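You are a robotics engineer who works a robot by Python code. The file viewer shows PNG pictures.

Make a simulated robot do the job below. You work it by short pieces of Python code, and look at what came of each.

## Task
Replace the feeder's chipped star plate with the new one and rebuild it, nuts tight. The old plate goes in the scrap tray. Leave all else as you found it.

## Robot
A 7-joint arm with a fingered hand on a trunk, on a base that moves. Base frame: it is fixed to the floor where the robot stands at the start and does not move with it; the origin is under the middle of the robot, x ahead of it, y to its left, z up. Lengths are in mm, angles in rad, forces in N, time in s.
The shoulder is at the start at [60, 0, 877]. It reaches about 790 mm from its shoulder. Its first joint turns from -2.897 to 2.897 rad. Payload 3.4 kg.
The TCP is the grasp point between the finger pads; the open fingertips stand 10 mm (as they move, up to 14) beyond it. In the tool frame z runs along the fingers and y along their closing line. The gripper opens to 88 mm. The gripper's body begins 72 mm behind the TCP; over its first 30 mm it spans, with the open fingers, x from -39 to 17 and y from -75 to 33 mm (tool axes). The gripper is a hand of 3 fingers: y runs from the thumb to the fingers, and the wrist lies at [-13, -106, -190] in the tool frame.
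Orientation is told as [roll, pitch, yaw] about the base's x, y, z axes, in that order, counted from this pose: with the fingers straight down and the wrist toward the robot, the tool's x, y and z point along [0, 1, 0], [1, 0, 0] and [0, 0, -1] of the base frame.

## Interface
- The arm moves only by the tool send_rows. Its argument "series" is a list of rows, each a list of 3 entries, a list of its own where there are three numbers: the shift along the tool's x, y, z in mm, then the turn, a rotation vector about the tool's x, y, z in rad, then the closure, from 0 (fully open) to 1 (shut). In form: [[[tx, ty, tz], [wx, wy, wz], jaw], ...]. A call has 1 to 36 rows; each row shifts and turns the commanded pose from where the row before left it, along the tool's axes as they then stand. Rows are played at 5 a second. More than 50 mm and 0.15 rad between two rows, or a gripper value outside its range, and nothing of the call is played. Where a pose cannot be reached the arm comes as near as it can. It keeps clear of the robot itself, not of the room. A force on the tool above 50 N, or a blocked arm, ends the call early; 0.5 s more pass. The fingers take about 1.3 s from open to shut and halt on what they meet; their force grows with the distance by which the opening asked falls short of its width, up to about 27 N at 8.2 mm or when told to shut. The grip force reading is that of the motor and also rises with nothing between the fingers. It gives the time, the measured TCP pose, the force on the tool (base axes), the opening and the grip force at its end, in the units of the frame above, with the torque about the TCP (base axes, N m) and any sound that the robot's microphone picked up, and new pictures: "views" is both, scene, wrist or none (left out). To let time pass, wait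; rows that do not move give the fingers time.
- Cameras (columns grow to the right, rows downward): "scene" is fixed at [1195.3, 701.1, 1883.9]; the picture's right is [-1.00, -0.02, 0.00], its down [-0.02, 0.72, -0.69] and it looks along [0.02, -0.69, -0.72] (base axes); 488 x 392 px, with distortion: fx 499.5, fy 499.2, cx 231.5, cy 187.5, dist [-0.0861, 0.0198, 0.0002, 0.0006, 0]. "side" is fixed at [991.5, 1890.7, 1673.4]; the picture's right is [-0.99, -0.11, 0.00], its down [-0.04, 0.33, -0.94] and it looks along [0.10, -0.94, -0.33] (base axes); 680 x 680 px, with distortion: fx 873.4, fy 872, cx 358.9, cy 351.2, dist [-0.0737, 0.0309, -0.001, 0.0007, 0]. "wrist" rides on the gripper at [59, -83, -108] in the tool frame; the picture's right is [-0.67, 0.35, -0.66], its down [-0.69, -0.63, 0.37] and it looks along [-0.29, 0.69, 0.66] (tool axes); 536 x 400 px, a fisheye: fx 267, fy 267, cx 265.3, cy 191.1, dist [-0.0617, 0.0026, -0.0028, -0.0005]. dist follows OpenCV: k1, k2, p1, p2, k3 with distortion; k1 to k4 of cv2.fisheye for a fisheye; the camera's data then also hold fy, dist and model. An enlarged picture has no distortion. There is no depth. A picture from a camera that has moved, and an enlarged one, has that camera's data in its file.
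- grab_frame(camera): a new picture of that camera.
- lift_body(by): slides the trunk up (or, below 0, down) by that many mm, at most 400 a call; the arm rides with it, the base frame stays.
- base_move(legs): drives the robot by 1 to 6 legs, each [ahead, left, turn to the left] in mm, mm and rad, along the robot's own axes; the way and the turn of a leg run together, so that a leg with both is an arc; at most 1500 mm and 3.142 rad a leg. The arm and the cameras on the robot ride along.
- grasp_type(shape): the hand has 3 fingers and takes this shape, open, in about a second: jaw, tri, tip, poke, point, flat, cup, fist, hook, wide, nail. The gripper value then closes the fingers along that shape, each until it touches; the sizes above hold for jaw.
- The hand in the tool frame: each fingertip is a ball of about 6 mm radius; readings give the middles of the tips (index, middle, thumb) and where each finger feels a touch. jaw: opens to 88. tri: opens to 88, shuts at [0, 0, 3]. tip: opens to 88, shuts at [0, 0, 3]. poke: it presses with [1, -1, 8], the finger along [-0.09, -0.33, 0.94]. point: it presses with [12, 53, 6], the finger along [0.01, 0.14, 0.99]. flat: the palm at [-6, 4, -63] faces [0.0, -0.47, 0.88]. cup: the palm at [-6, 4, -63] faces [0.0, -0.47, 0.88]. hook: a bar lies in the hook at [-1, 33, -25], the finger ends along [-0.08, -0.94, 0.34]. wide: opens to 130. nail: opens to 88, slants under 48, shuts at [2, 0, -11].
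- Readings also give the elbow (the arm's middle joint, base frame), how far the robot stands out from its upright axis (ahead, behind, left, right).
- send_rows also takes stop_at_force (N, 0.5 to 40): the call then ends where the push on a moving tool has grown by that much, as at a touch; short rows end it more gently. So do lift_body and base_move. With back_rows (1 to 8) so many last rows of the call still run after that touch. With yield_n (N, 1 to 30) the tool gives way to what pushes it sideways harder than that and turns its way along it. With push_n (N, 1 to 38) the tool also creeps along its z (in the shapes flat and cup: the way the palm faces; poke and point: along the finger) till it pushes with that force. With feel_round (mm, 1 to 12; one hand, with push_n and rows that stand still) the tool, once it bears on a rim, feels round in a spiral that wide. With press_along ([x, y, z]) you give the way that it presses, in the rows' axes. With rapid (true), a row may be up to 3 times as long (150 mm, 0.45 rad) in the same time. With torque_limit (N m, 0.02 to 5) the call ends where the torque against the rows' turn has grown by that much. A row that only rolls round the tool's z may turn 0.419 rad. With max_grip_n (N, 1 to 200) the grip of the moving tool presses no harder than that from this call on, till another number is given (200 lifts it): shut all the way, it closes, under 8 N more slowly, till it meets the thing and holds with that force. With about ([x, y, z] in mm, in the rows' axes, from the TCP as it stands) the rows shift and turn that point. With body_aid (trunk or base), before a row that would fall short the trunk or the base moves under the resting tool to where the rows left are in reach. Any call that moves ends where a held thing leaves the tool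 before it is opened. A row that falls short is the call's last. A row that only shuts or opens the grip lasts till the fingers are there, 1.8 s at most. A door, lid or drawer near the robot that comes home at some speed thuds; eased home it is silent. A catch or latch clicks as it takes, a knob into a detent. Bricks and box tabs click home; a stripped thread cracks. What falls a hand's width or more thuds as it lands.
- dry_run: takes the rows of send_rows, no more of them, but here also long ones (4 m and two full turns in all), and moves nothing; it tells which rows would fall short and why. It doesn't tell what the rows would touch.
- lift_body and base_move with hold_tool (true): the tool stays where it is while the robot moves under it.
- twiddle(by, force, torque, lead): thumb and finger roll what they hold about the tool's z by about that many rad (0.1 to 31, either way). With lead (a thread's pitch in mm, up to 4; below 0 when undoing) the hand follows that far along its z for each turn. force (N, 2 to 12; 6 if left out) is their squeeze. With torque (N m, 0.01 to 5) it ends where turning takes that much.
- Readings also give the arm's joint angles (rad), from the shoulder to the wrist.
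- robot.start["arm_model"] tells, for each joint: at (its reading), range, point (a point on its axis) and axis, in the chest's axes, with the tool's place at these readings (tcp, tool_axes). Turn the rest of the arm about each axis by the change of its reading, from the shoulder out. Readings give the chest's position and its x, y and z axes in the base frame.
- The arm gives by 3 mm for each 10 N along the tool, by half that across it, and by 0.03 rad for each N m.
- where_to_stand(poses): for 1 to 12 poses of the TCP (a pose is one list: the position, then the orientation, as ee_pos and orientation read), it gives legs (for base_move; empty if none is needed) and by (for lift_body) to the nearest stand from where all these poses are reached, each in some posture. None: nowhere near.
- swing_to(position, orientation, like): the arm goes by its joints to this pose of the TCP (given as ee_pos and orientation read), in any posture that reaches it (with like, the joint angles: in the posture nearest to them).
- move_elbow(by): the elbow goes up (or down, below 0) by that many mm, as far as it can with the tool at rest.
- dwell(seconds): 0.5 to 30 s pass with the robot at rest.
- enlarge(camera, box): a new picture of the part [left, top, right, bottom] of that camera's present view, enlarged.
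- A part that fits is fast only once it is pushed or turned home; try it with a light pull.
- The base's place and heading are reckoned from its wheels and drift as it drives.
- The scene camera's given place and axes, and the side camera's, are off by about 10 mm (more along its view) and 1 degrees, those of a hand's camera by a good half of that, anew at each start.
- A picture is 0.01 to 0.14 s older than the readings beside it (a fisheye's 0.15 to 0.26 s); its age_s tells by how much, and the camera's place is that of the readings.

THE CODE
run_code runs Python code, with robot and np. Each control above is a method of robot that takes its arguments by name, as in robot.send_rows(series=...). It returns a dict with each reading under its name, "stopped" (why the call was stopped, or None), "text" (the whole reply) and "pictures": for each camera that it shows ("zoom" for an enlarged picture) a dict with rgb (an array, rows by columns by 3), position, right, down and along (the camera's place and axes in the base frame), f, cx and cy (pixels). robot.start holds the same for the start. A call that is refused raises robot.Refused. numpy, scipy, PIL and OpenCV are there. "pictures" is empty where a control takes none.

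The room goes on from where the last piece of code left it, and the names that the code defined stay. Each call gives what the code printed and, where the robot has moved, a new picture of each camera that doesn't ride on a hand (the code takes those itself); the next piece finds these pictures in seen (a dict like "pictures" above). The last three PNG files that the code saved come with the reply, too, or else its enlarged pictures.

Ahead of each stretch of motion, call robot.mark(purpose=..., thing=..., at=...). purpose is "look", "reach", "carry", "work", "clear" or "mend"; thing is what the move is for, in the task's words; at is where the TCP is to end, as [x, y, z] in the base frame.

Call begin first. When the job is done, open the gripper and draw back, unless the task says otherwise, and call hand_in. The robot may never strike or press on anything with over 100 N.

Request:
begin()

```text
The code runs in /workdir/runs/start0.
time: 0.0
ee_pos: [455.9, -4.2, 1011.2]
orientation: [-0.001, 0.001, 0.0]
ft_force: [-0.3, 0.4, 0.8]
moment: [0.01, -0.01, 0.03]
gripper_width: 87.4
gripper_force: 0.1
shape: jaw
fingertips: [[4.9, 48.7, 2.3], [-8.9, 49.6, 2.6], [0.3, -50.0, 0.7]]
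joint angles: [-0.066, -0.19, -0.106, 1.67, 0.009, 1.014, -0.047]
elbow: [45.1, -6.1, 1139.8]
trunk travel left (down, up): [-350.0, 240.0]
robot x, y, heading: [-0.3, -2.0, 0.001]
stands out: [520.0, 245.0, 241.0, 236.0]
chest position: [0.1, 1.1, 875.2]
chest axes: [[1.0, 0.0, 0.0005], [0.0, 1.0, -0.0005], [-0.0005, 0.0005, 1.0]]
at 0 s; pictures: scene, side
```

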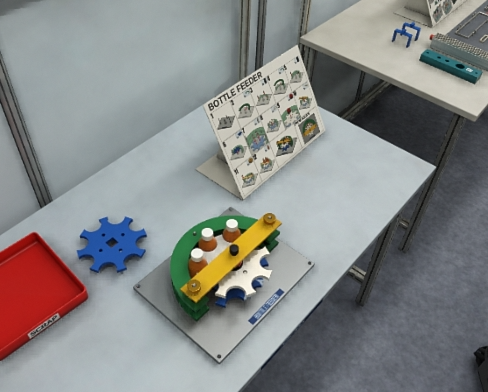

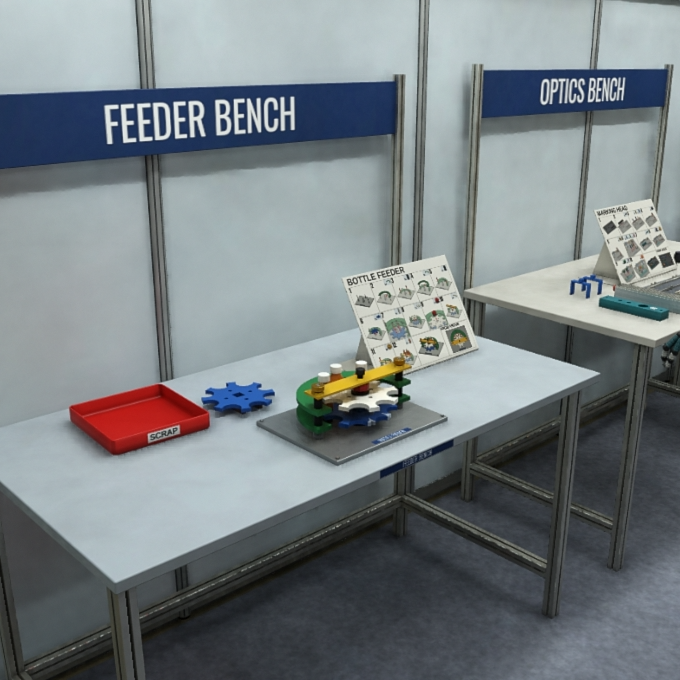

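```python
from PIL import Image
import cv2, json
print({k:(v if k not in('pictures',) else list(v)) for k,v in robot.start.items() if k!='text'})
def sv(p,name,scale=1):
    im=Image.fromarray(np.asarray(p['rgb']).astype('uint8'))
    if scale!=1: im=im.resize((int(im.width*scale),int(im.height*scale)),Image.LANCZOS)
    im.save(name)
def zoom(cam,box,name):
    r=robot.enlarge(camera=cam,box=box); p=r['pictures']['zoom']; sv(p,name); return p
z1=zoom('scene',[195,40,335,200],'a.png')
z2=zoom('scene',[150,190,300,340],'b.png')
z3=zoom('side',[280,335,430,465],'c.png')
print({k:(v if k!='rgb' else v.shape) for k,v in z1.items()})
```

```text
{'stopped': None, 'time': 0.0, 'ee_pos': [455.9, -4.2, 1011.2], 'orientation': [-0.001, 0.001, 0.0], 'ft_force': [-0.3, 0.4, 0.8], 'moment': [0.01, -0.01, 0.03], 'gripper_width': 87.4, 'gripper_force': 0.1, 'shape': 'jaw', 'fingertips': [[4.9, 48.7, 2.3], [-8.9, 49.6, 2.6], [0.3, -50.0, 0.7]], 'joint angles': [-0.066, -0.19, -0.106, 1.67, 0.009, 1.014, -0.047], 'elbow': [45.1, -6.1, 1139.8], 'trunk travel left (down, up)': [-350.0, 240.0], 'robot x, y, heading': [-0.3, -2.0, 0.001], 'stands out': [520.0, 245.0, 241.0, 236.0], 'chest position': [0.1, 1.1, 875.2], 'chest axes': [[1.0, 0.0, 0.0005], [0.0, 1.0, -0.0005], [-0.0005, 0.0005, 1.0]], 'pictures': ['scene', 'wrist', 'side'], 'arm_model': {'at': [-0.0658, -0.19007, -0.10559, 1.67098, 0.0082, 1.01439, -0.04677], 'range': [[-2.86234, 2.86234], [-1.46608, 2.05949], [-2.56563, 2.56563], [0.03491, 2.56563], [-2.86234, 2.86234], [-2.00713, 2.00713], [-3.00197, 3.00197]], 'point': [[60.4, -0.4, -153.2], [60.5, -0.5, 0.3], [45.8, -1.5, 77.0], [45.2, -5.2, 262.5], [141.0, -9.8, 305.3], [351.3, -18.1, 323.9], [393.4, -18.1, 268.0]], 'axis': [[-0.0005, 0.0005, -1.0], [-0.0657, 0.9978, 0.0006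], [-0.188, -0.0129, 0.9821], [0.038, 0.9991, 0.0204], [0.9953, -0.0397, 0.0881], [0.0373, 0.9989, 0.0286], [0.6013, 0.0004, -0.799]], 'slides': [False, False, False, False, False, False, False], 'tcp': [457.1, -5.3, 134.1], 'tool_axes': [[0.0, 1.0, 0.0005], [1.0, 0.0, -0.0006], [-0.0006, 0.0005, -1.0]]}}
{'position': array([1195.3,  701.1, 1883.9]), 'right': array([-0.9998, -0.0218,  0.    ]), 'down': array([-0.0157,  0.7198, -0.6941]), 'along': array([ 0.0151, -0.6939, -0.7199]), 'f': 1209.4, 'cx': 161.9, 'cy': 361.2, 'age_s': 0.119, 'rgb': (392, 488, 3)}
at 0 s; pictures: a.png, b.png, c.png
```

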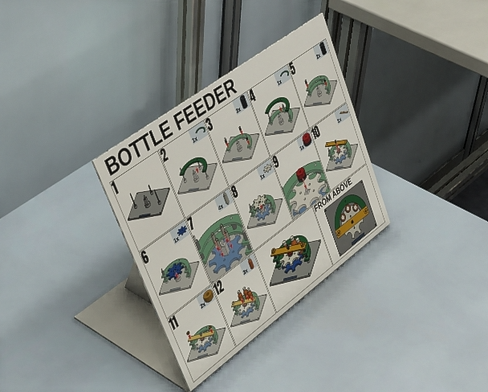

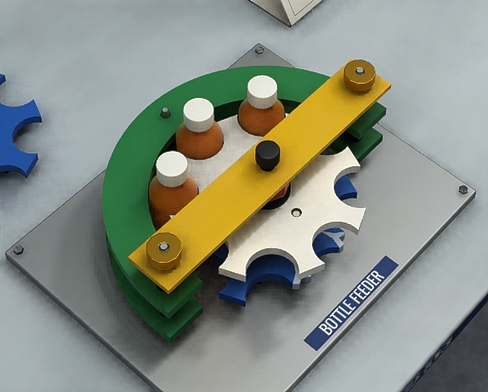

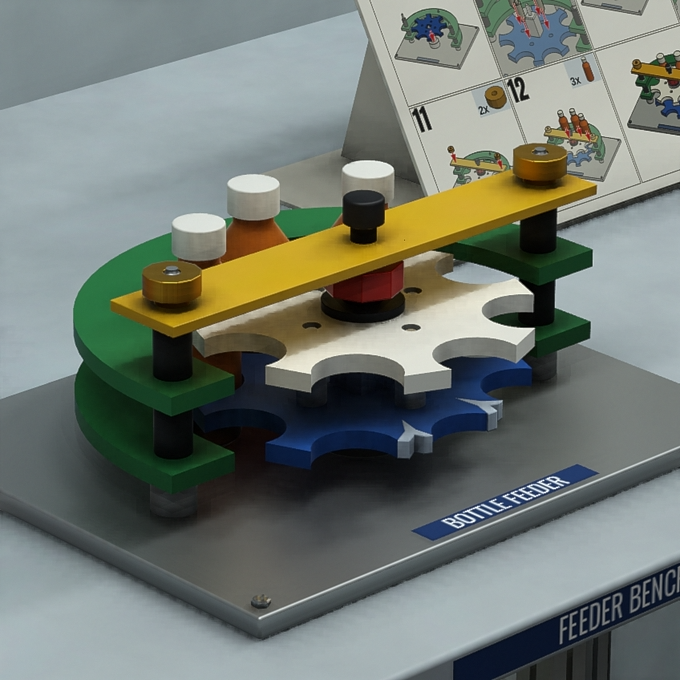

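```python
z=zoom('side',[340,255,480,375],'a.png')
z=zoom('side',[345,275,415,345],'b.png')
z=zoom('side',[400,265,470,335],'c.png')
```

```text
at 0 s; pictures: a.png, b.png, c.png
```

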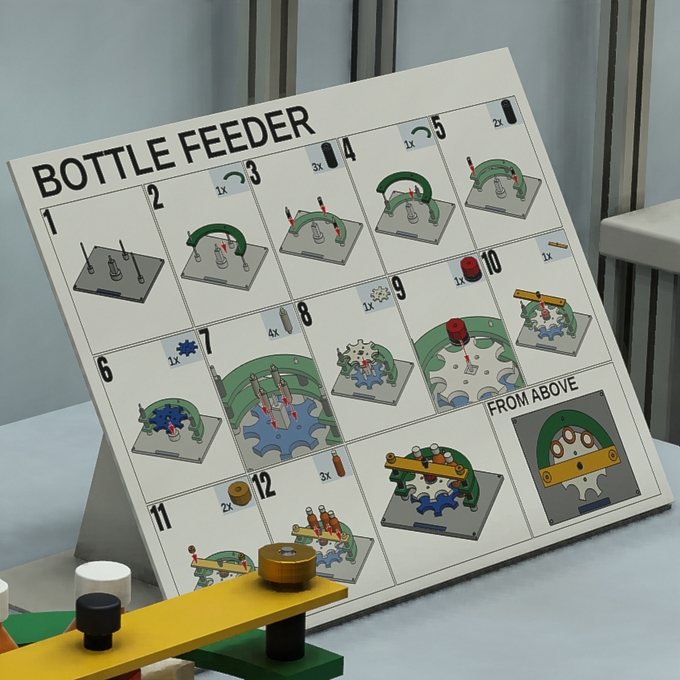

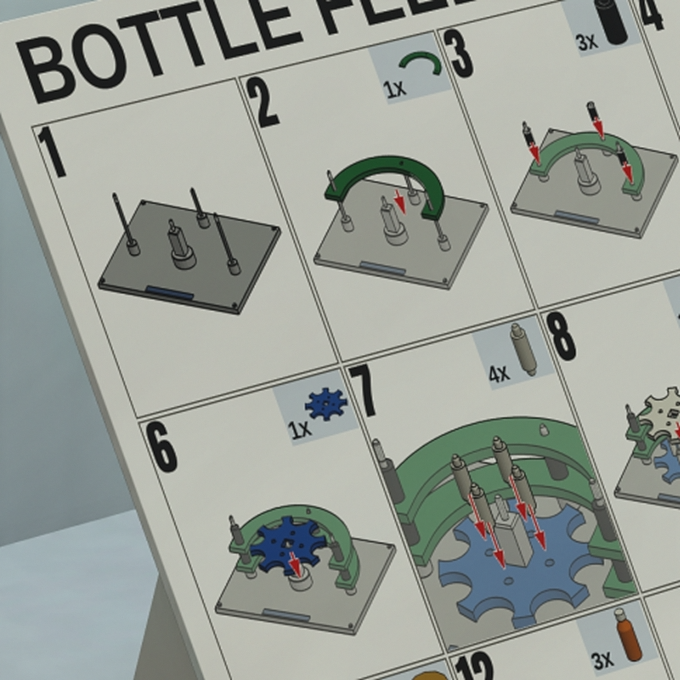

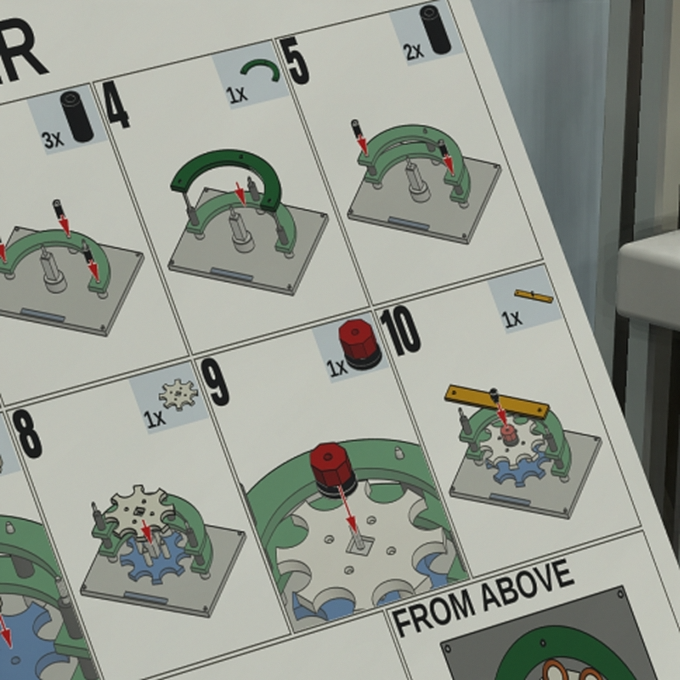

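```python
z=zoom('side',[410,322,480,372],'a.png')
z=zoom('scene',[220,135,290,200],'b.png')
z=zoom('scene',[70,205,155,285],'c.png')
```

```text
at 0 s; pictures: a.png, b.png, c.png
```

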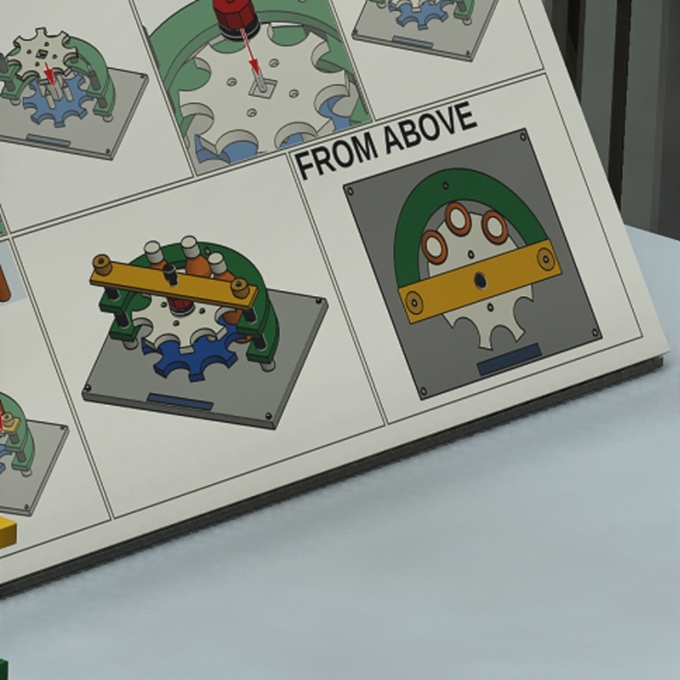

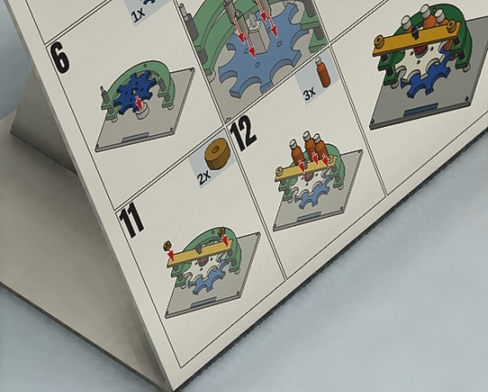

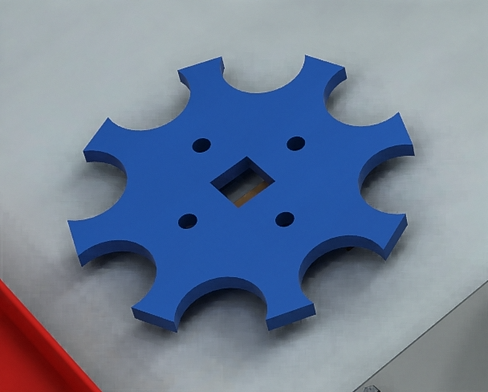

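```python
z=zoom('side',[295,355,365,425],'a.png')
z=zoom('side',[345,350,415,420],'b.png')
z=zoom('side',[325,375,395,445],'c.png')
```

```text
at 0 s; pictures: a.png, b.png, c.png
```

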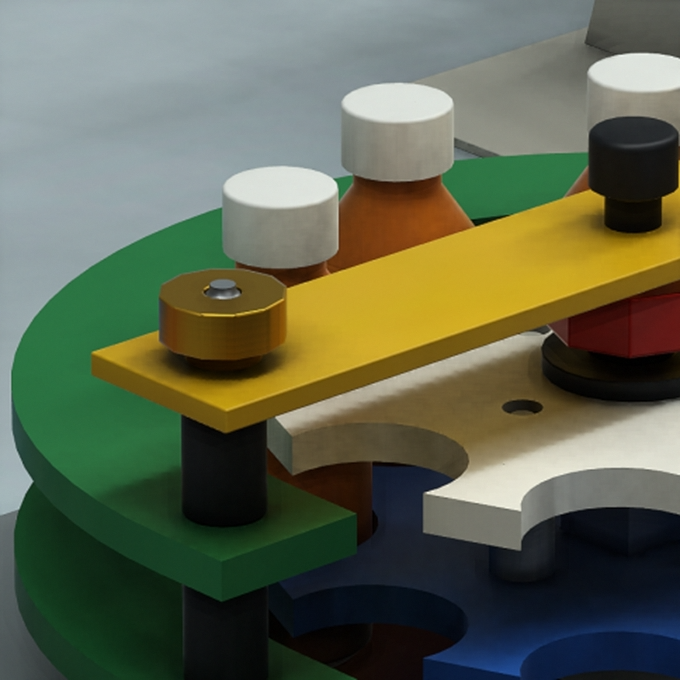

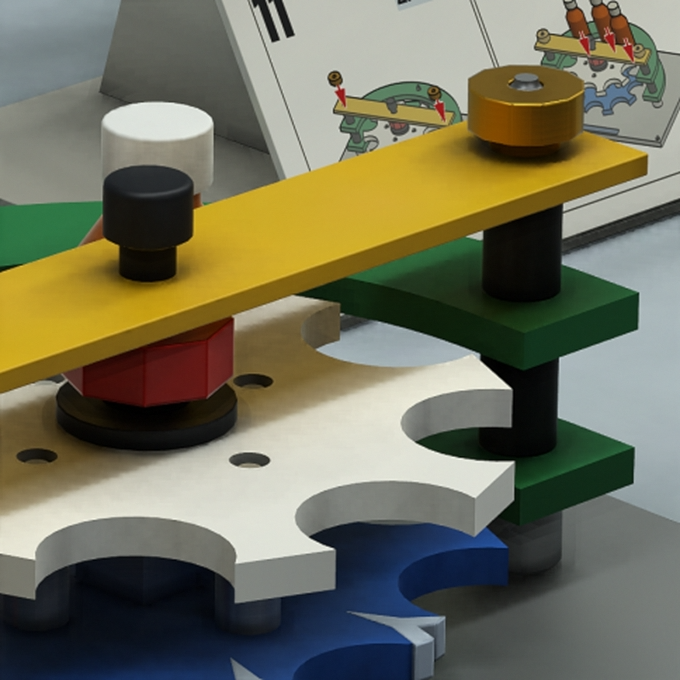

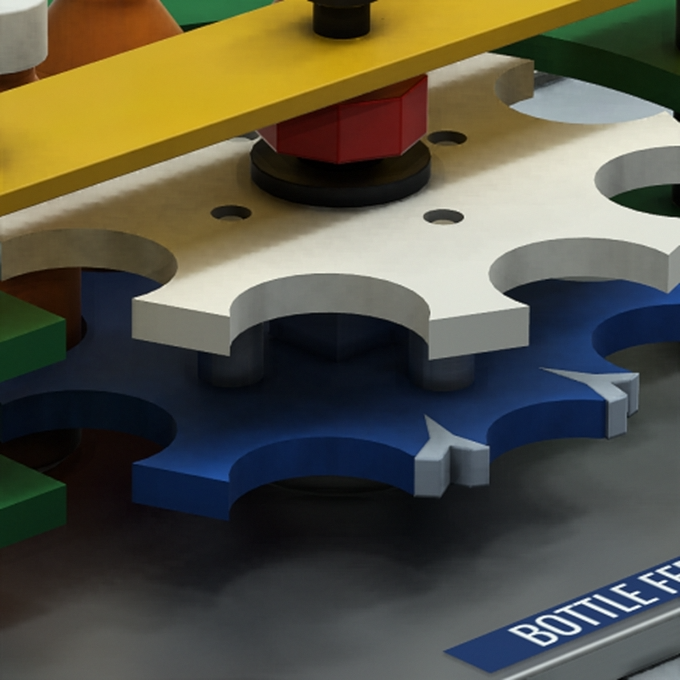

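```python
for c in ['scene','side','wrist']:
    print(c,{k:(v if k!='rgb' else v.shape) for k,v in robot.start['pictures'][c].items()})
sv(robot.start['pictures']['wrist'],'w.png')
def ray(p,u,v):
    f=p['f']; fy=p.get('fy',f)
    K=np.array([[f,0,p['cx']],[0,fy,p['cy']],[0,0,1.]])
    pt=np.array([[[u,v]]],float)
    if 'dist' in p and p['dist'] is not None:
        D=np.array(p['dist'],float)
        if 'fish' in str(p.get('model','')): n=cv2.fisheye.undistortPoints(pt,K,D)[0,0]
        else: n=cv2.undistortPoints(pt,K,D)[0,0]
    else: n=np.array([(u-p['cx'])/f,(v-p['cy'])/fy])
    d=np.array(p['right'])*n[0]+np.array(p['down'])*n[1]+np.array(p['along'])
    return np.array(p['position'],float),d/np.linalg.norm(d)
def tri(*rs):
    A=np.zeros((3,3));b=np.zeros(3)
    for o,d in rs:
        M=np.eye(3)-np.outer(d,d);A+=M;b+=M@o
    X=np.linalg.solve(A,b)
    return X,[round(float(np.linalg.norm(np.cross(X-o,d))),2) for o,d in rs]
def onz(p,u,v,z):
    o,d=ray(p,u,v); return o+d*(z-o[2])/d[2]
def proj(p,X):
    X=np.atleast_2d(np.array(X,float))-np.array(p['position'])
    C=np.stack([X@np.array(p['right']),X@np.array(p['down']),X@np.array(p['along'])],1)
    f=p['f']; fy=p.get('fy',f)
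    K=np.array([[f,0,p['cx']],[0,fy,p['cy']],[0,0,1.]])
    if 'dist' in p and p['dist'] is not None:
        D=np.array(p['dist'],float)
        if 'fish' in str(p.get('model','')):
            r=np.hypot(C[:,0],C[:,1]); th=np.arctan2(r,C[:,2]); td=th*(1+D[0]*th**2+D[1]*th**4+D[2]*th**6+D[3]*th**8)
            s=td/np.maximum(r,1e-9)
            return np.stack([f*C[:,0]*s+p['cx'],fy*C[:,1]*s+p['cy']],1)
        return cv2.projectPoints(C,np.zeros(3),np.zeros(3),K,D)[0][:,0]
    return np.stack([f*C[:,0]/C[:,2]+p['cx'],fy*C[:,1]/C[:,2]+p['cy']],1)
np.set_printoptions(precision=2,suppress=True,linewidth=160)
pairs={'nutL':((163,245),(172,270)),'nutR':((359,71),(540,151)),'knob':((267,150),(364,198)),
'b1':((172,164),(199,221)),'b2':((199,110),(254,183)),'b3':((262,87),(367,169)),
'hole':((296,212),(411,327))}
for k,(a,b) in pairs.items(): print(k,tri(ray(z2,*a),ray(z3,*b)))
S=robot.start['pictures']['scene'];D=robot.start['pictures']['side']
for k,(a,b) in {'tabcorner':((436,167),(600,373)),'plF':((220,363),(337,461)),'plL':((132,287),(257,421)),'plR':((315,264),(447,417)),'new':((111,242),(238,395)),'tray':((87,291),(209,412)),'tray2':((35,232),(160,384))}.items(): print(k,tri(ray(S,*a),ray(D,*b)))
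```

```text
scene {'position': array([1195.3,  701.1, 1883.9]), 'right': array([-0.9998, -0.0218,  0.    ]), 'down': array([-0.0157,  0.7198, -0.6941]), 'along': array([ 0.0151, -0.6939, -0.7199]), 'f': 499.5, 'cx': 231.5, 'cy': 187.5, 'fy': 499.2, 'dist': array([-0.0861,  0.0198,  0.0002,  0.0006,  0.    ]), 'model': 'radial', 'age_s': 0.119, 'rgb': (392, 488, 3)}
side {'position': array([ 991.5, 1890.7, 1673.4]), 'right': array([-0.9943, -0.1069,  0.    ]), 'down': array([-0.0351,  0.3267, -0.9445]), 'along': array([ 0.101 , -0.9391, -0.3286]), 'f': 873.4, 'cx': 358.9, 'cy': 351.2, 'fy': 872.0, 'dist': array([-0.0737,  0.0309, -0.001 ,  0.0007,  0.    ]), 'model': 'radial', 'age_s': 0.096, 'rgb': (680, 680, 3)}
wrist {'position': array([ 374. ,   55. , 1119.2]), 'right': array([ 0.3476, -0.6699,  0.6561]), 'down': array([-0.6301, -0.6851, -0.3657]), 'along': array([ 0.6944, -0.2863, -0.6602]), 'f': 267.0, 'cx': 265.3, 'cy': 191.1, 'fy': 267.0, 'dist': array([-0.0617,  0.0026, -0.0028, -0.0005]), 'model': 'fisheye', 'age_s': 0.182, 'rgb': (400, 536, 3)}
nutL (array([1282.24,  108.21,  967.16]), [7.57, 7.57])
nutR (array([1113.74,  -88.6 ,  964.36]), [7.1, 7.1])
knob (array([1197.78,   11.19,  971.69]), [7.42, 7.42])
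b1 (array([1281.63,   19.53,  959.46]), [7.26, 7.26])
b2 (array([1261.44,  -43.22,  957.9 ]), [7.11, 7.11])
b3 (array([1204.52,  -72.95,  956.88]), [6.86, 6.86])
hole (array([1171.12,   34.4 ,  911.18]), [7.32, 7.32])
tabcorner (array([ 571.37, -434.74,  816.74]), [6.36, 6.36])
plF (array([1224.11,  227.65,  840.91]), [6.74, 6.74])
plL (array([1442.63,   39.65,  842.66]), [10.17, 10.17])
plR (array([992.68, -45.28, 834.73]), [5.71, 5.71])
new (array([1517.27,  -87.31,  854.69]), [8.93, 8.93])
tray (array([1543.03,   76.11,  876.57]), [6.33, 6.33])
tray2 (array([1721.18, -101.01,  871.04]), [7.63, 7.63])
at 0 s; pictures: w.png
```

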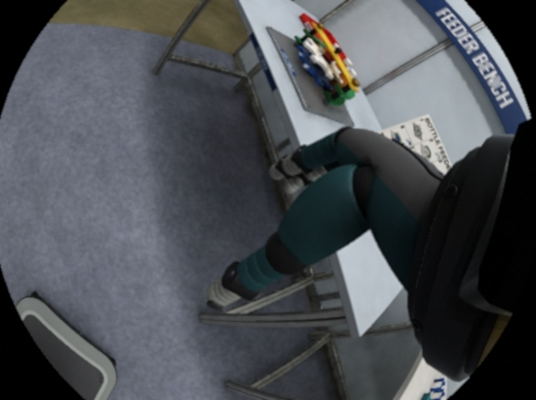

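```python
zn=zoom('scene',[72,210,153,275],'a.png')
zn2=zoom('side',[195,360,285,430],'b.png')
zf=zoom('scene',[200,245,281,310],'c.png')
sv(zn,'a.png',2); sv(zf,'c.png',2)
print(zn['f'],zn2['f'],zf['f'])
```

```text
2946.3 6553.7 2978.9
at 0 s; pictures: b.png, a.png, c.png
```

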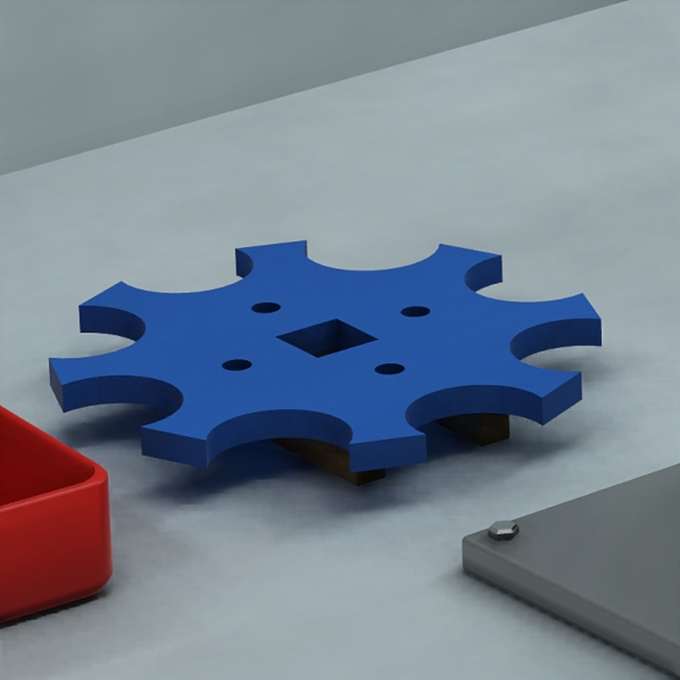

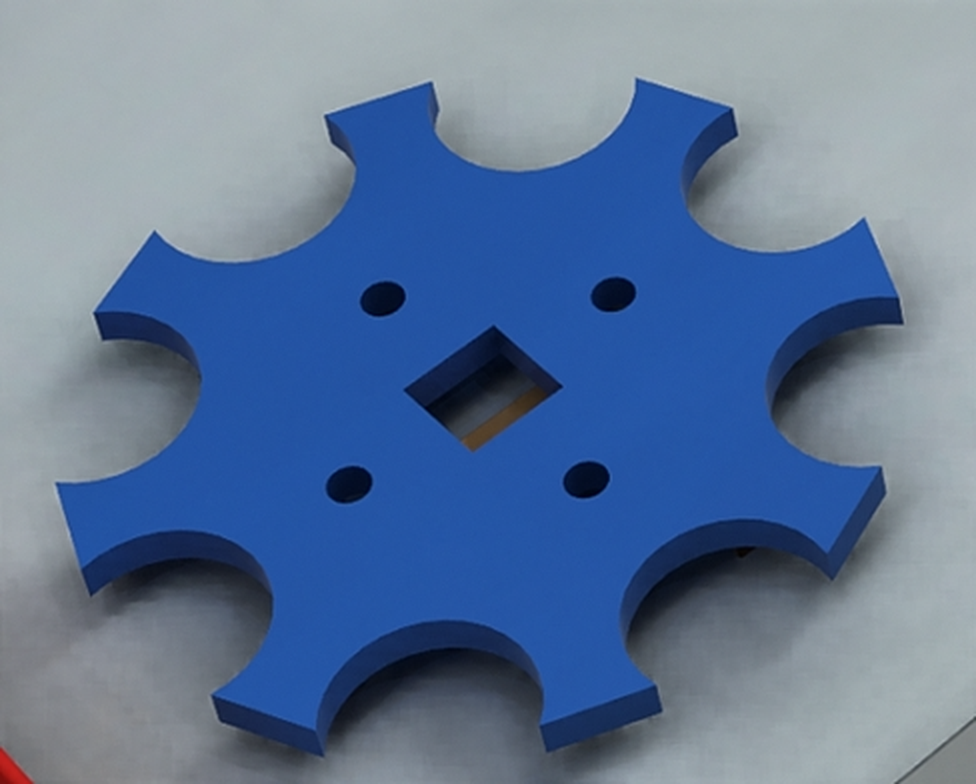

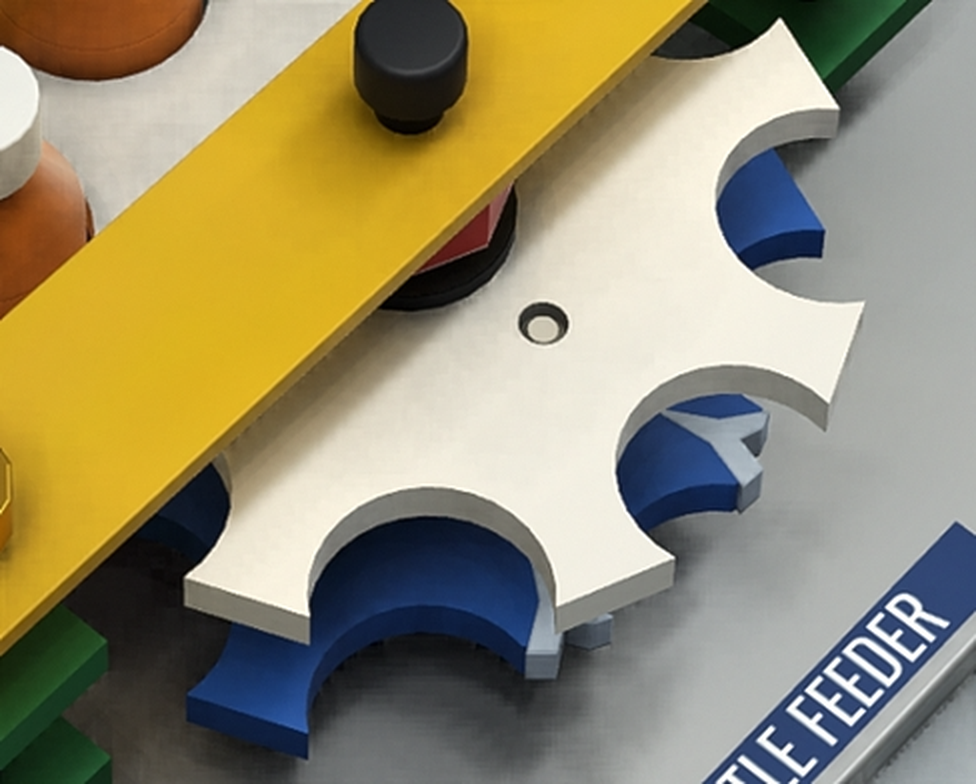

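```python
h=lambda u,v:((u+.5)/2-.5,(v+.5)/2-.5)
holesS=[(383,298),(613,294),(586,479),(349,484)]; holesD=[(266,307.5),(415.5,311),(389.5,369),(237,365)]
for a,b in zip(holesS,holesD): print(tri(ray(zn,*h(*a)),ray(zn2,*b)))
Z=853
P=lambda u,v:onz(zn,*h(u,v),Z)
Hs=np.array([P(*a) for a in holesS]);c=Hs.mean(0);print('c',c)
def pol(X): d=X-c; return round(np.hypot(d[0],d[1]),1),round(np.degrees(np.arctan2(d[1],d[0])),1)
print('holes',[pol(x) for x in Hs])
print('sq',[pol(P(*a)) for a in [(494,325),(563,386),(472,452),(403,389)]])
print('tips',[pol(P(*a)) for a in [(325,115),(432,82),(637,78),(733,108),(864,218),(897,296),(881,466),(828,553),(657,685),(541,724),(318,729),(212,695),(84,568),(56,483),(94,313),(155,232)]])
print('bottoms',[pol(P(*a)) for a in [(518,171),(766,395),(445,620),(201,385)]])
print('hole dia',np.linalg.norm(P(360,299)-P(406,297)))
```

```text
(array([1542.14, -109.2 ,  856.45]), [8.18, 8.18])
(array([1491.64, -112.11,  855.87]), [8.15, 8.15])
(array([1488.72,  -61.43,  855.69]), [8.1, 8.1])
(array([1539.11,  -58.13,  856.58]), [8.24, 8.24])
c [1524.77  -87.2   853.  ]
holes [(np.float64(36.4), np.float64(-42.1)), (np.float64(35.9), np.float64(-132.0)), (np.float64(36.4), np.float64(138.0)), (np.float64(36.0), np.float64(48.1))]
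sq [(np.float64(17.4), np.float64(-87.2)), (np.float64(17.5), np.float64(-177.4)), (np.float64(17.6), np.float64(93.1)), (np.float64(17.5), np.float64(2.6))]
tips [(np.float64(92.5), np.float64(-56.6)), (np.float64(92.1), np.float64(-72.0)), (np.float64(91.7), np.float64(-101.6)), (np.float64(91.5), np.float64(-117.3)), (np.float64(91.4), np.float64(-147.1)), (np.float64(91.5), np.float64(-162.5)), (np.float64(92.5), np.float64(167.9)), (np.float64(92.8), np.float64(152.6)), (np.float64(93.0), np.float64(123.6)), (np.float64(92.4), np.float64(108.2)), (np.float64(91.7), np.float64(79.0)), (np.float64(92.0), np.float64(63.1)), (np.float64(91.2), np.float64(33.4)), (np.float64(91.9), np.float64(17.7)), (np.float64(92.2), np.float64(-11.8)), (np.float64(92.2), np.float64(-27.2))]
bottoms [(np.float64(61.7), np.float64(-86.5)), (np.float64(62.5), np.float64(179.3)), (np.float64(62.0), np.float64(93.4)), (np.float64(62.1), np.float64(0.6))]
hole dia 10.152871325563915
at 0 s; pictures: none, as the robot has not moved
```

```python
zt=zoom('scene',[0,215,180,360],'a.png'); sv(zt,'a.png',2)
zt2=zoom('side',[50,340,230,520],'b.png')
r=robot.enlarge(camera='wrist',box=[0,250,200,400]); sv(r['pictures']['zoom'],'c.png')
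C0=np.array([1200,10.]);th=np.radians(-40.5);n_=np.array([np.cos(th),np.sin(th)]);u_=np.array([-n_[1],n_[0]])
ab=lambda X:np.array([(np.array(X[:2])-C0)@u_,(np.array(X[:2])-C0)@n_])
W=lambda a,b:C0+a*u_+b*n_
for k,px in {'FL':(115,585),'FR':(600,373)}.items(): X=onz(D,*px,825);print(k,X,ab(X))
for k,px in {'FR':(436,167),'edge':(240,391)}.items(): X=onz(S,*px,825);print(k,X,ab(X))
for poses in ([[*W(0,0),900,0,0,-0.7]],[[*W(0,0),900,0,0,-0.7],[*W(133,306),850,0,0,-0.7]],[[*W(0,0),900,0,0,-0.7],[*W(133,306),850,0,0,-0.7],[*W(380,345),840,0,0,-0.5],[*W(-130,0),960,0,0,-0.9]]):
    r=robot.where_to_stand(poses=[[float(x) for x in p] for p in poses]);print(r['text'])
```

```text
FL [1531.75  701.04  825.  ] [ 740.93 -196.53]
FR [ 568.42 -421.69  825.  ] [-738.43 -199.9 ]
FR [ 583.47 -422.13  825.  ] [-729.   -188.16]
edge [1186.32  283.87  825.  ] [ 199.37 -188.27]
legs: [[675.0, 0.0, 0.0]]
by: 0.0
legs: [[975.0, 150.0, 0.0]]
by: 0.0
legs: [[1125.0, 225.0, 0.0], [0.0, 0.0, -0.262]]
by: 0.0
at 0 s; pictures: scene, side, a.png, b.png, c.png
```

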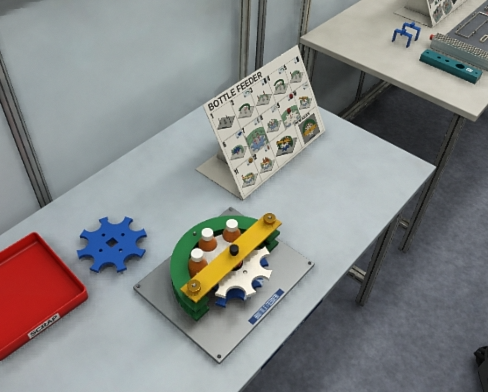

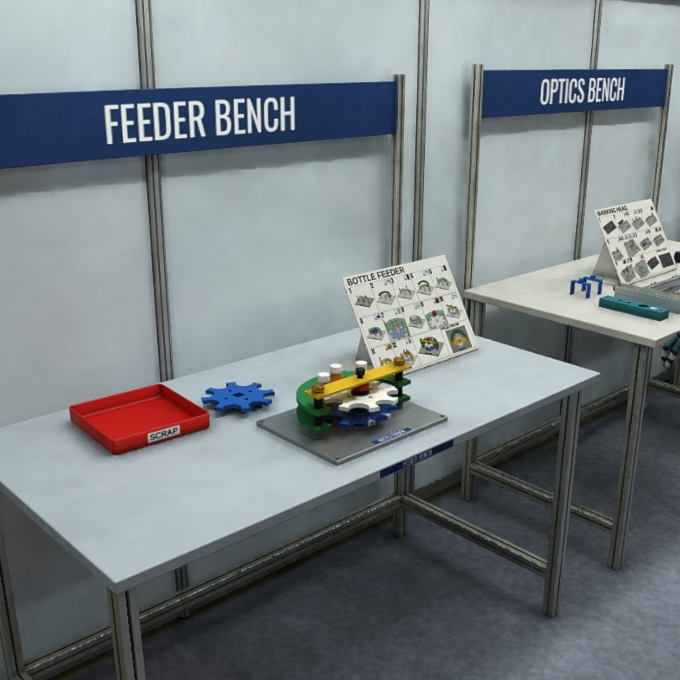

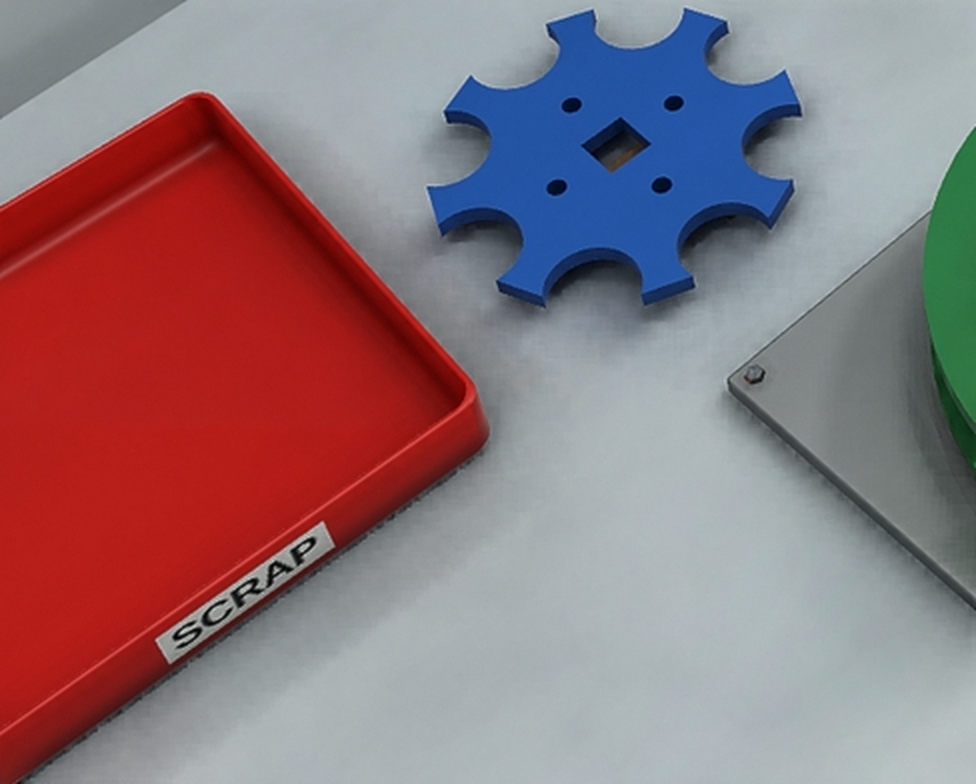

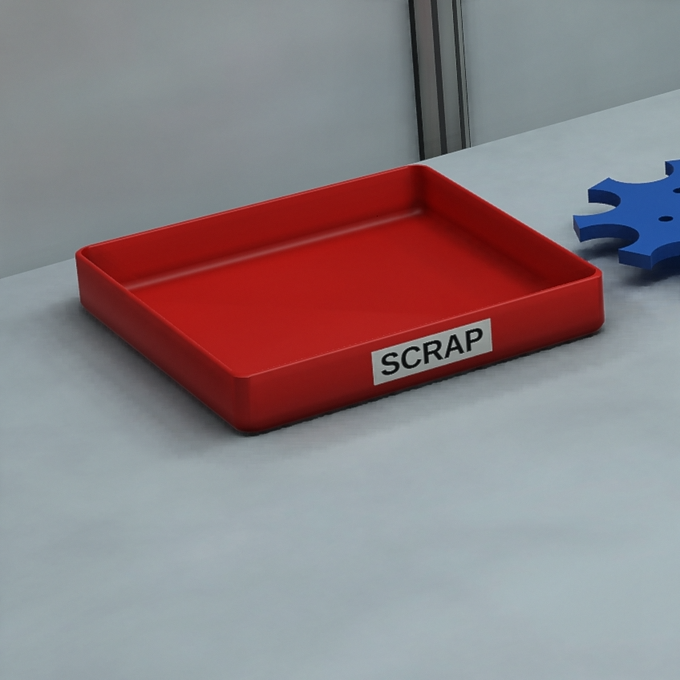

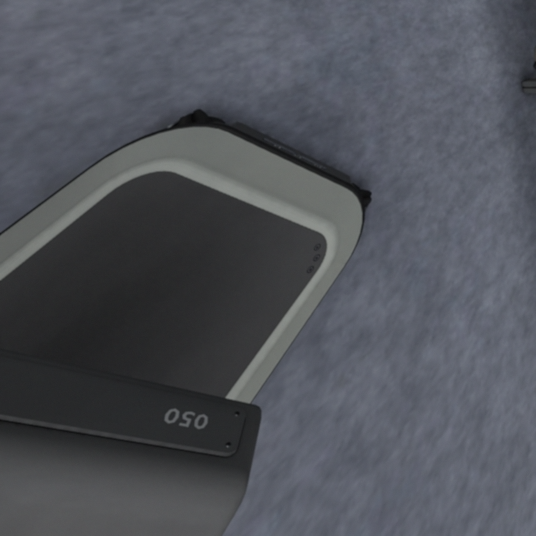

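```python
zw=r0=robot.enlarge(camera='wrist',box=[0,250,200,400])['pictures']['zoom']
for px in [(262,405),(248,478),(0,352)]:
    o,d=ray(zw,*px);print(px,o,d,[o+d*(z-o[2])/d[2] for z in (200,400,600,700)])
for px in [(200,125),(362,200)]:
    o,d=ray(zw,*px);print(px,[o+d*(z-o[2])/d[2] for z in (100,200,300)])
from scipy.spatial.transform import Rotation as Rot
from scipy.optimize import least_squares
AM=robot.start['arm_model']
def fk_chest(q):
    R=np.eye(3);t=np.zeros(3);pts=[]
    for i in range(7):
        a=np.array(AM['axis'][i]);a=a/np.linalg.norm(a);p=np.array(AM['point'][i])
        pts.append(R@p+t)
        Ri=Rot.from_rotvec(a*(q[i]-AM['at'][i])).as_matrix()
        t=t+R@(p-Ri@p);R=R@Ri
    return R@np.array(AM['tcp'])+t,R@np.array(AM['tool_axes']).T,np.array(pts)
R0=np.array([[0,1,0],[1,0,0],[0,0,-1.]]).T
def Rof(o): return Rot.from_euler('xyz',o).as_matrix()@R0
def ik(p,R,base,hd,cz,q0=None):
    Rb=Rot.from_euler('z',hd).as_matrix();pc=Rb.T@(np.array(p)-np.array([base[0],base[1],cz]));Rc=Rb.T@R
    q0=np.array(AM['at']) if q0 is None else q0
    lo,hi=np.array(AM['range']).T
    def f(q):
        t,Rr,_=fk_chest(q);return np.r_[t-pc,200*Rot.from_matrix(Rr@Rc.T).as_rotvec(),0.5*q[2]]
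    s=least_squares(f,np.clip(q0,lo+.01,hi-.01),bounds=(lo,hi));return s.x,np.linalg.norm(s.fun[:6])
for px in [(598,271),(243,379),(78,250),(420,163)]: X=onz(zt2,*px,868);print(ab(X))
print(tri(ray(zt2,598,271),ray(zt,*h(472,385))),tri(ray(zt2,420,165),ray(zt,*h(203,93))))
for d in (680,700,720,740,760):
  print(d,[(cz,round(ik([d,0,850],R0,(0,0),0,cz)[1],1)) for cz in (950,1000,1040,1100)])
zz=zoom('side',[600,280,680,420],'a.png');zz=zoom('scene',[420,320,488,392],'b.png')
```

```text
(262, 405) [ 374.    55.  1119.2] [-0.34 -0.27 -0.9 ] [array([  25.92, -223.37,  200.  ]), array([ 101.66, -162.81,  400.  ]), array([ 177.39, -102.24,  600.  ]), array([215.26, -71.95, 700.  ])]
(248, 478) [ 374.    55.  1119.2] [-0.38 -0.31 -0.87] [array([ -29.82, -267.89,  200.  ]), array([  58.05, -197.63,  400.  ]), array([ 145.91, -127.38,  600.  ]), array([189.84, -92.25, 700.  ])]
(0, 352) [ 374.    55.  1119.2] [-0.35  0.05 -0.93] [array([ 26.02, 100.92, 200.  ]), array([101.74,  90.93, 400.  ]), array([177.45,  80.94, 600.  ]), array([215.31,  75.94, 700.  ])]
(200, 125) [array([247.25, 169.46, 100.  ]), array([259.69, 158.23, 200.  ]), array([272.13, 147.  , 300.  ])]
(362, 200) [array([ 245.5 , -181.84,  100.  ]), array([ 258.11, -158.6 ,  200.  ]), array([ 270.72, -135.36,  300.  ])]
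[261.65 228.2 ]
[502.97 236.54]
[484.45 485.45]
[243.98 469.19]
(array([1550.72,   62.53,  869.85]), [7.7, 7.7]) (array([1720.11,  -99.37,  872.54]), [8.36, 8.36])
680 [(950, np.float64(0.0)), (1000, np.float64(0.0)), (1040, np.float64(0.0)), (1100, np.float64(0.0))]
700 [(950, np.float64(0.0)), (1000, np.float64(0.0)), (1040, np.float64(0.0)), (1100, np.float64(0.0))]
720 [(950, np.float64(0.0)), (1000, np.float64(0.0)), (1040, np.float64(0.0)), (1100, np.float64(0.0))]
740 [(950, np.float64(3.8)), (1000, np.float64(0.0)), (1040, np.float64(0.0)), (1100, np.float64(1.3))]
760 [(950, np.float64(17.8)), (1000, np.float64(14.3)), (1040, np.float64(13.5)), (1100, np.float64(16.3))]
at 0 s; pictures: a.png, b.png
```

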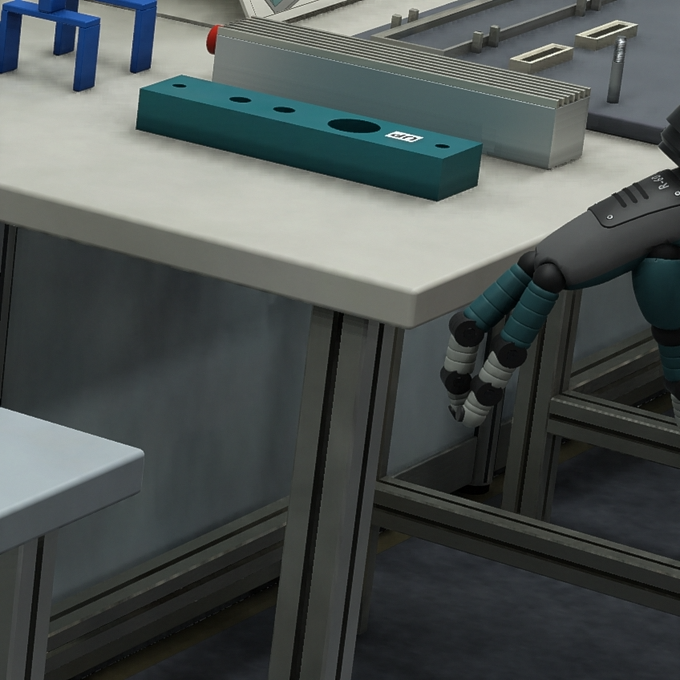

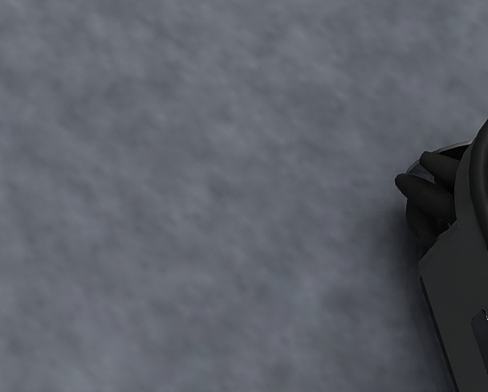

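```python
robot.mark(purpose="reach",thing="bottles in the feeder",at=[1150,300,1140])
r=robot.lift_body(by=130);print(r['text'])
r=robot.base_move(legs=[[700,310,0]]);print(r['text'])
last=r
```

```text
time: 2.3
ee_pos: [455.9, -4.3, 1140.1]
orientation: [-0.002, 0.001, 0.0]
ft_force: [0.1, -0.1, 0.2]
moment: [0.01, 0.04, -0.01]
gripper_width: 87.5
gripper_force: 0.0
shape: jaw
fingertips: [[4.9, 48.7, 2.3], [-8.9, 49.6, 2.6], [0.3, -50.0, 0.7]]
joint angles: [-0.063, -0.19, -0.103, 1.669, 0.009, 1.016, -0.047]
elbow: [43.6, -5.3, 1268.1]
trunk travel left (down, up): [-480.0, 110.0]
robot x, y, heading: [-0.3, -2.0, 0.001]
stands out: [520.0, 245.0, 241.0, 236.0]
chest position: [0.4, -0.6, 1005.9]
chest axes: [[1.0, 0.0, 0.0005], [0.0, 1.0, -0.0005], [-0.0005, 0.0005, 1.0]]
time: 6.5
ee_pos: [1172.5, 312.7, 1140.8]
orientation: [-0.002, -0.001, 0.005]
ft_force: [-0.2, -0.1, 0.1]
moment: [-0.03, -0.02, -0.03]
gripper_width: 87.5
gripper_force: 0.0
shape: jaw
fingertips: [[4.9, 48.7, 2.3], [-8.9, 49.6, 2.6], [0.3, -50.0, 0.7]]
joint angles: [-0.063, -0.19, -0.103, 1.669, 0.009, 1.016, -0.047]
elbow: [762.5, 312.4, 1265.4]
trunk travel left (down, up): [-479.0, 111.0]
robot x, y, heading: [716.3, 310.7, 0.002]
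stands out: [520.0, 245.0, 241.0, 240.0]
chest position: [717.5, 316.3, 1006.4]
chest axes: [[1.0, 0.0034, 0.0008], [-0.0034, 1.0, -0.0004], [-0.0008, 0.0004, 1.0]]
at 7 s; pictures: scene, side
```

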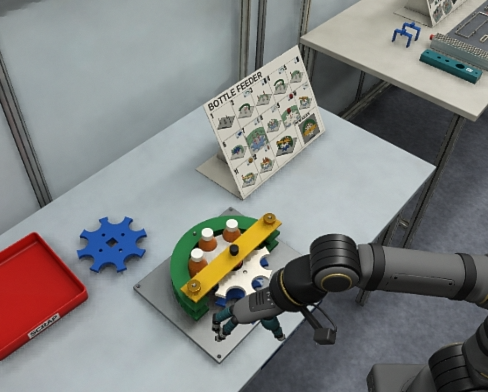

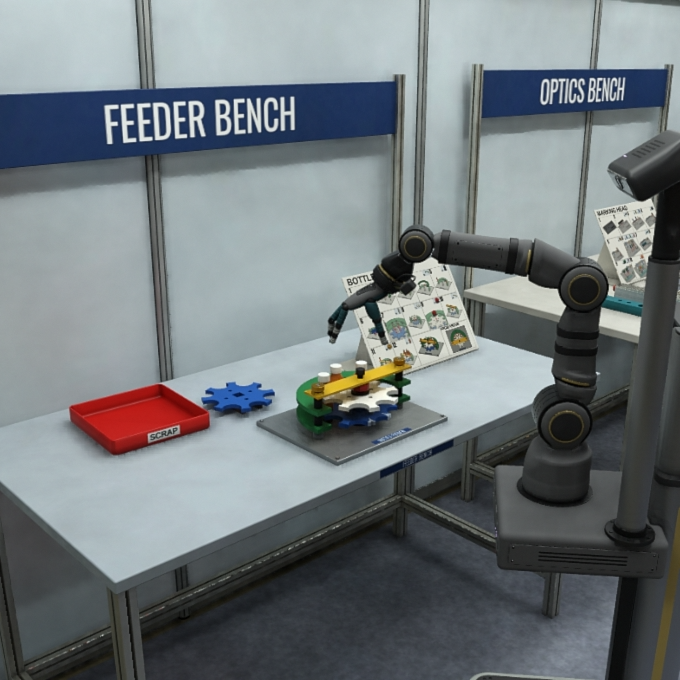

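```python
za=zoom('side',[480,400,680,600],'a.png')
zb=zoom('side',[315,250,430,365],'b.png')
zc=zoom('scene',[200,275,305,360],'c.png'); sv(zc,'c.png',2)
S=seen['scene'];D=seen['side']
print(tri(ray(S,372,366),ray(D,497,465)))
for px in [(497,465),(498,540),(668,545)]:
    print(onz(D,*px,853)-[716,311,0])
```

```text
(array([889.97, 231.84, 848.19]), [10.38, 10.38])
[164.36 -76.88 853.  ]
[174.44 220.67 853.  ]
[-123.12  209.77  853.  ]
at 7 s; pictures: a.png, b.png, c.png
```

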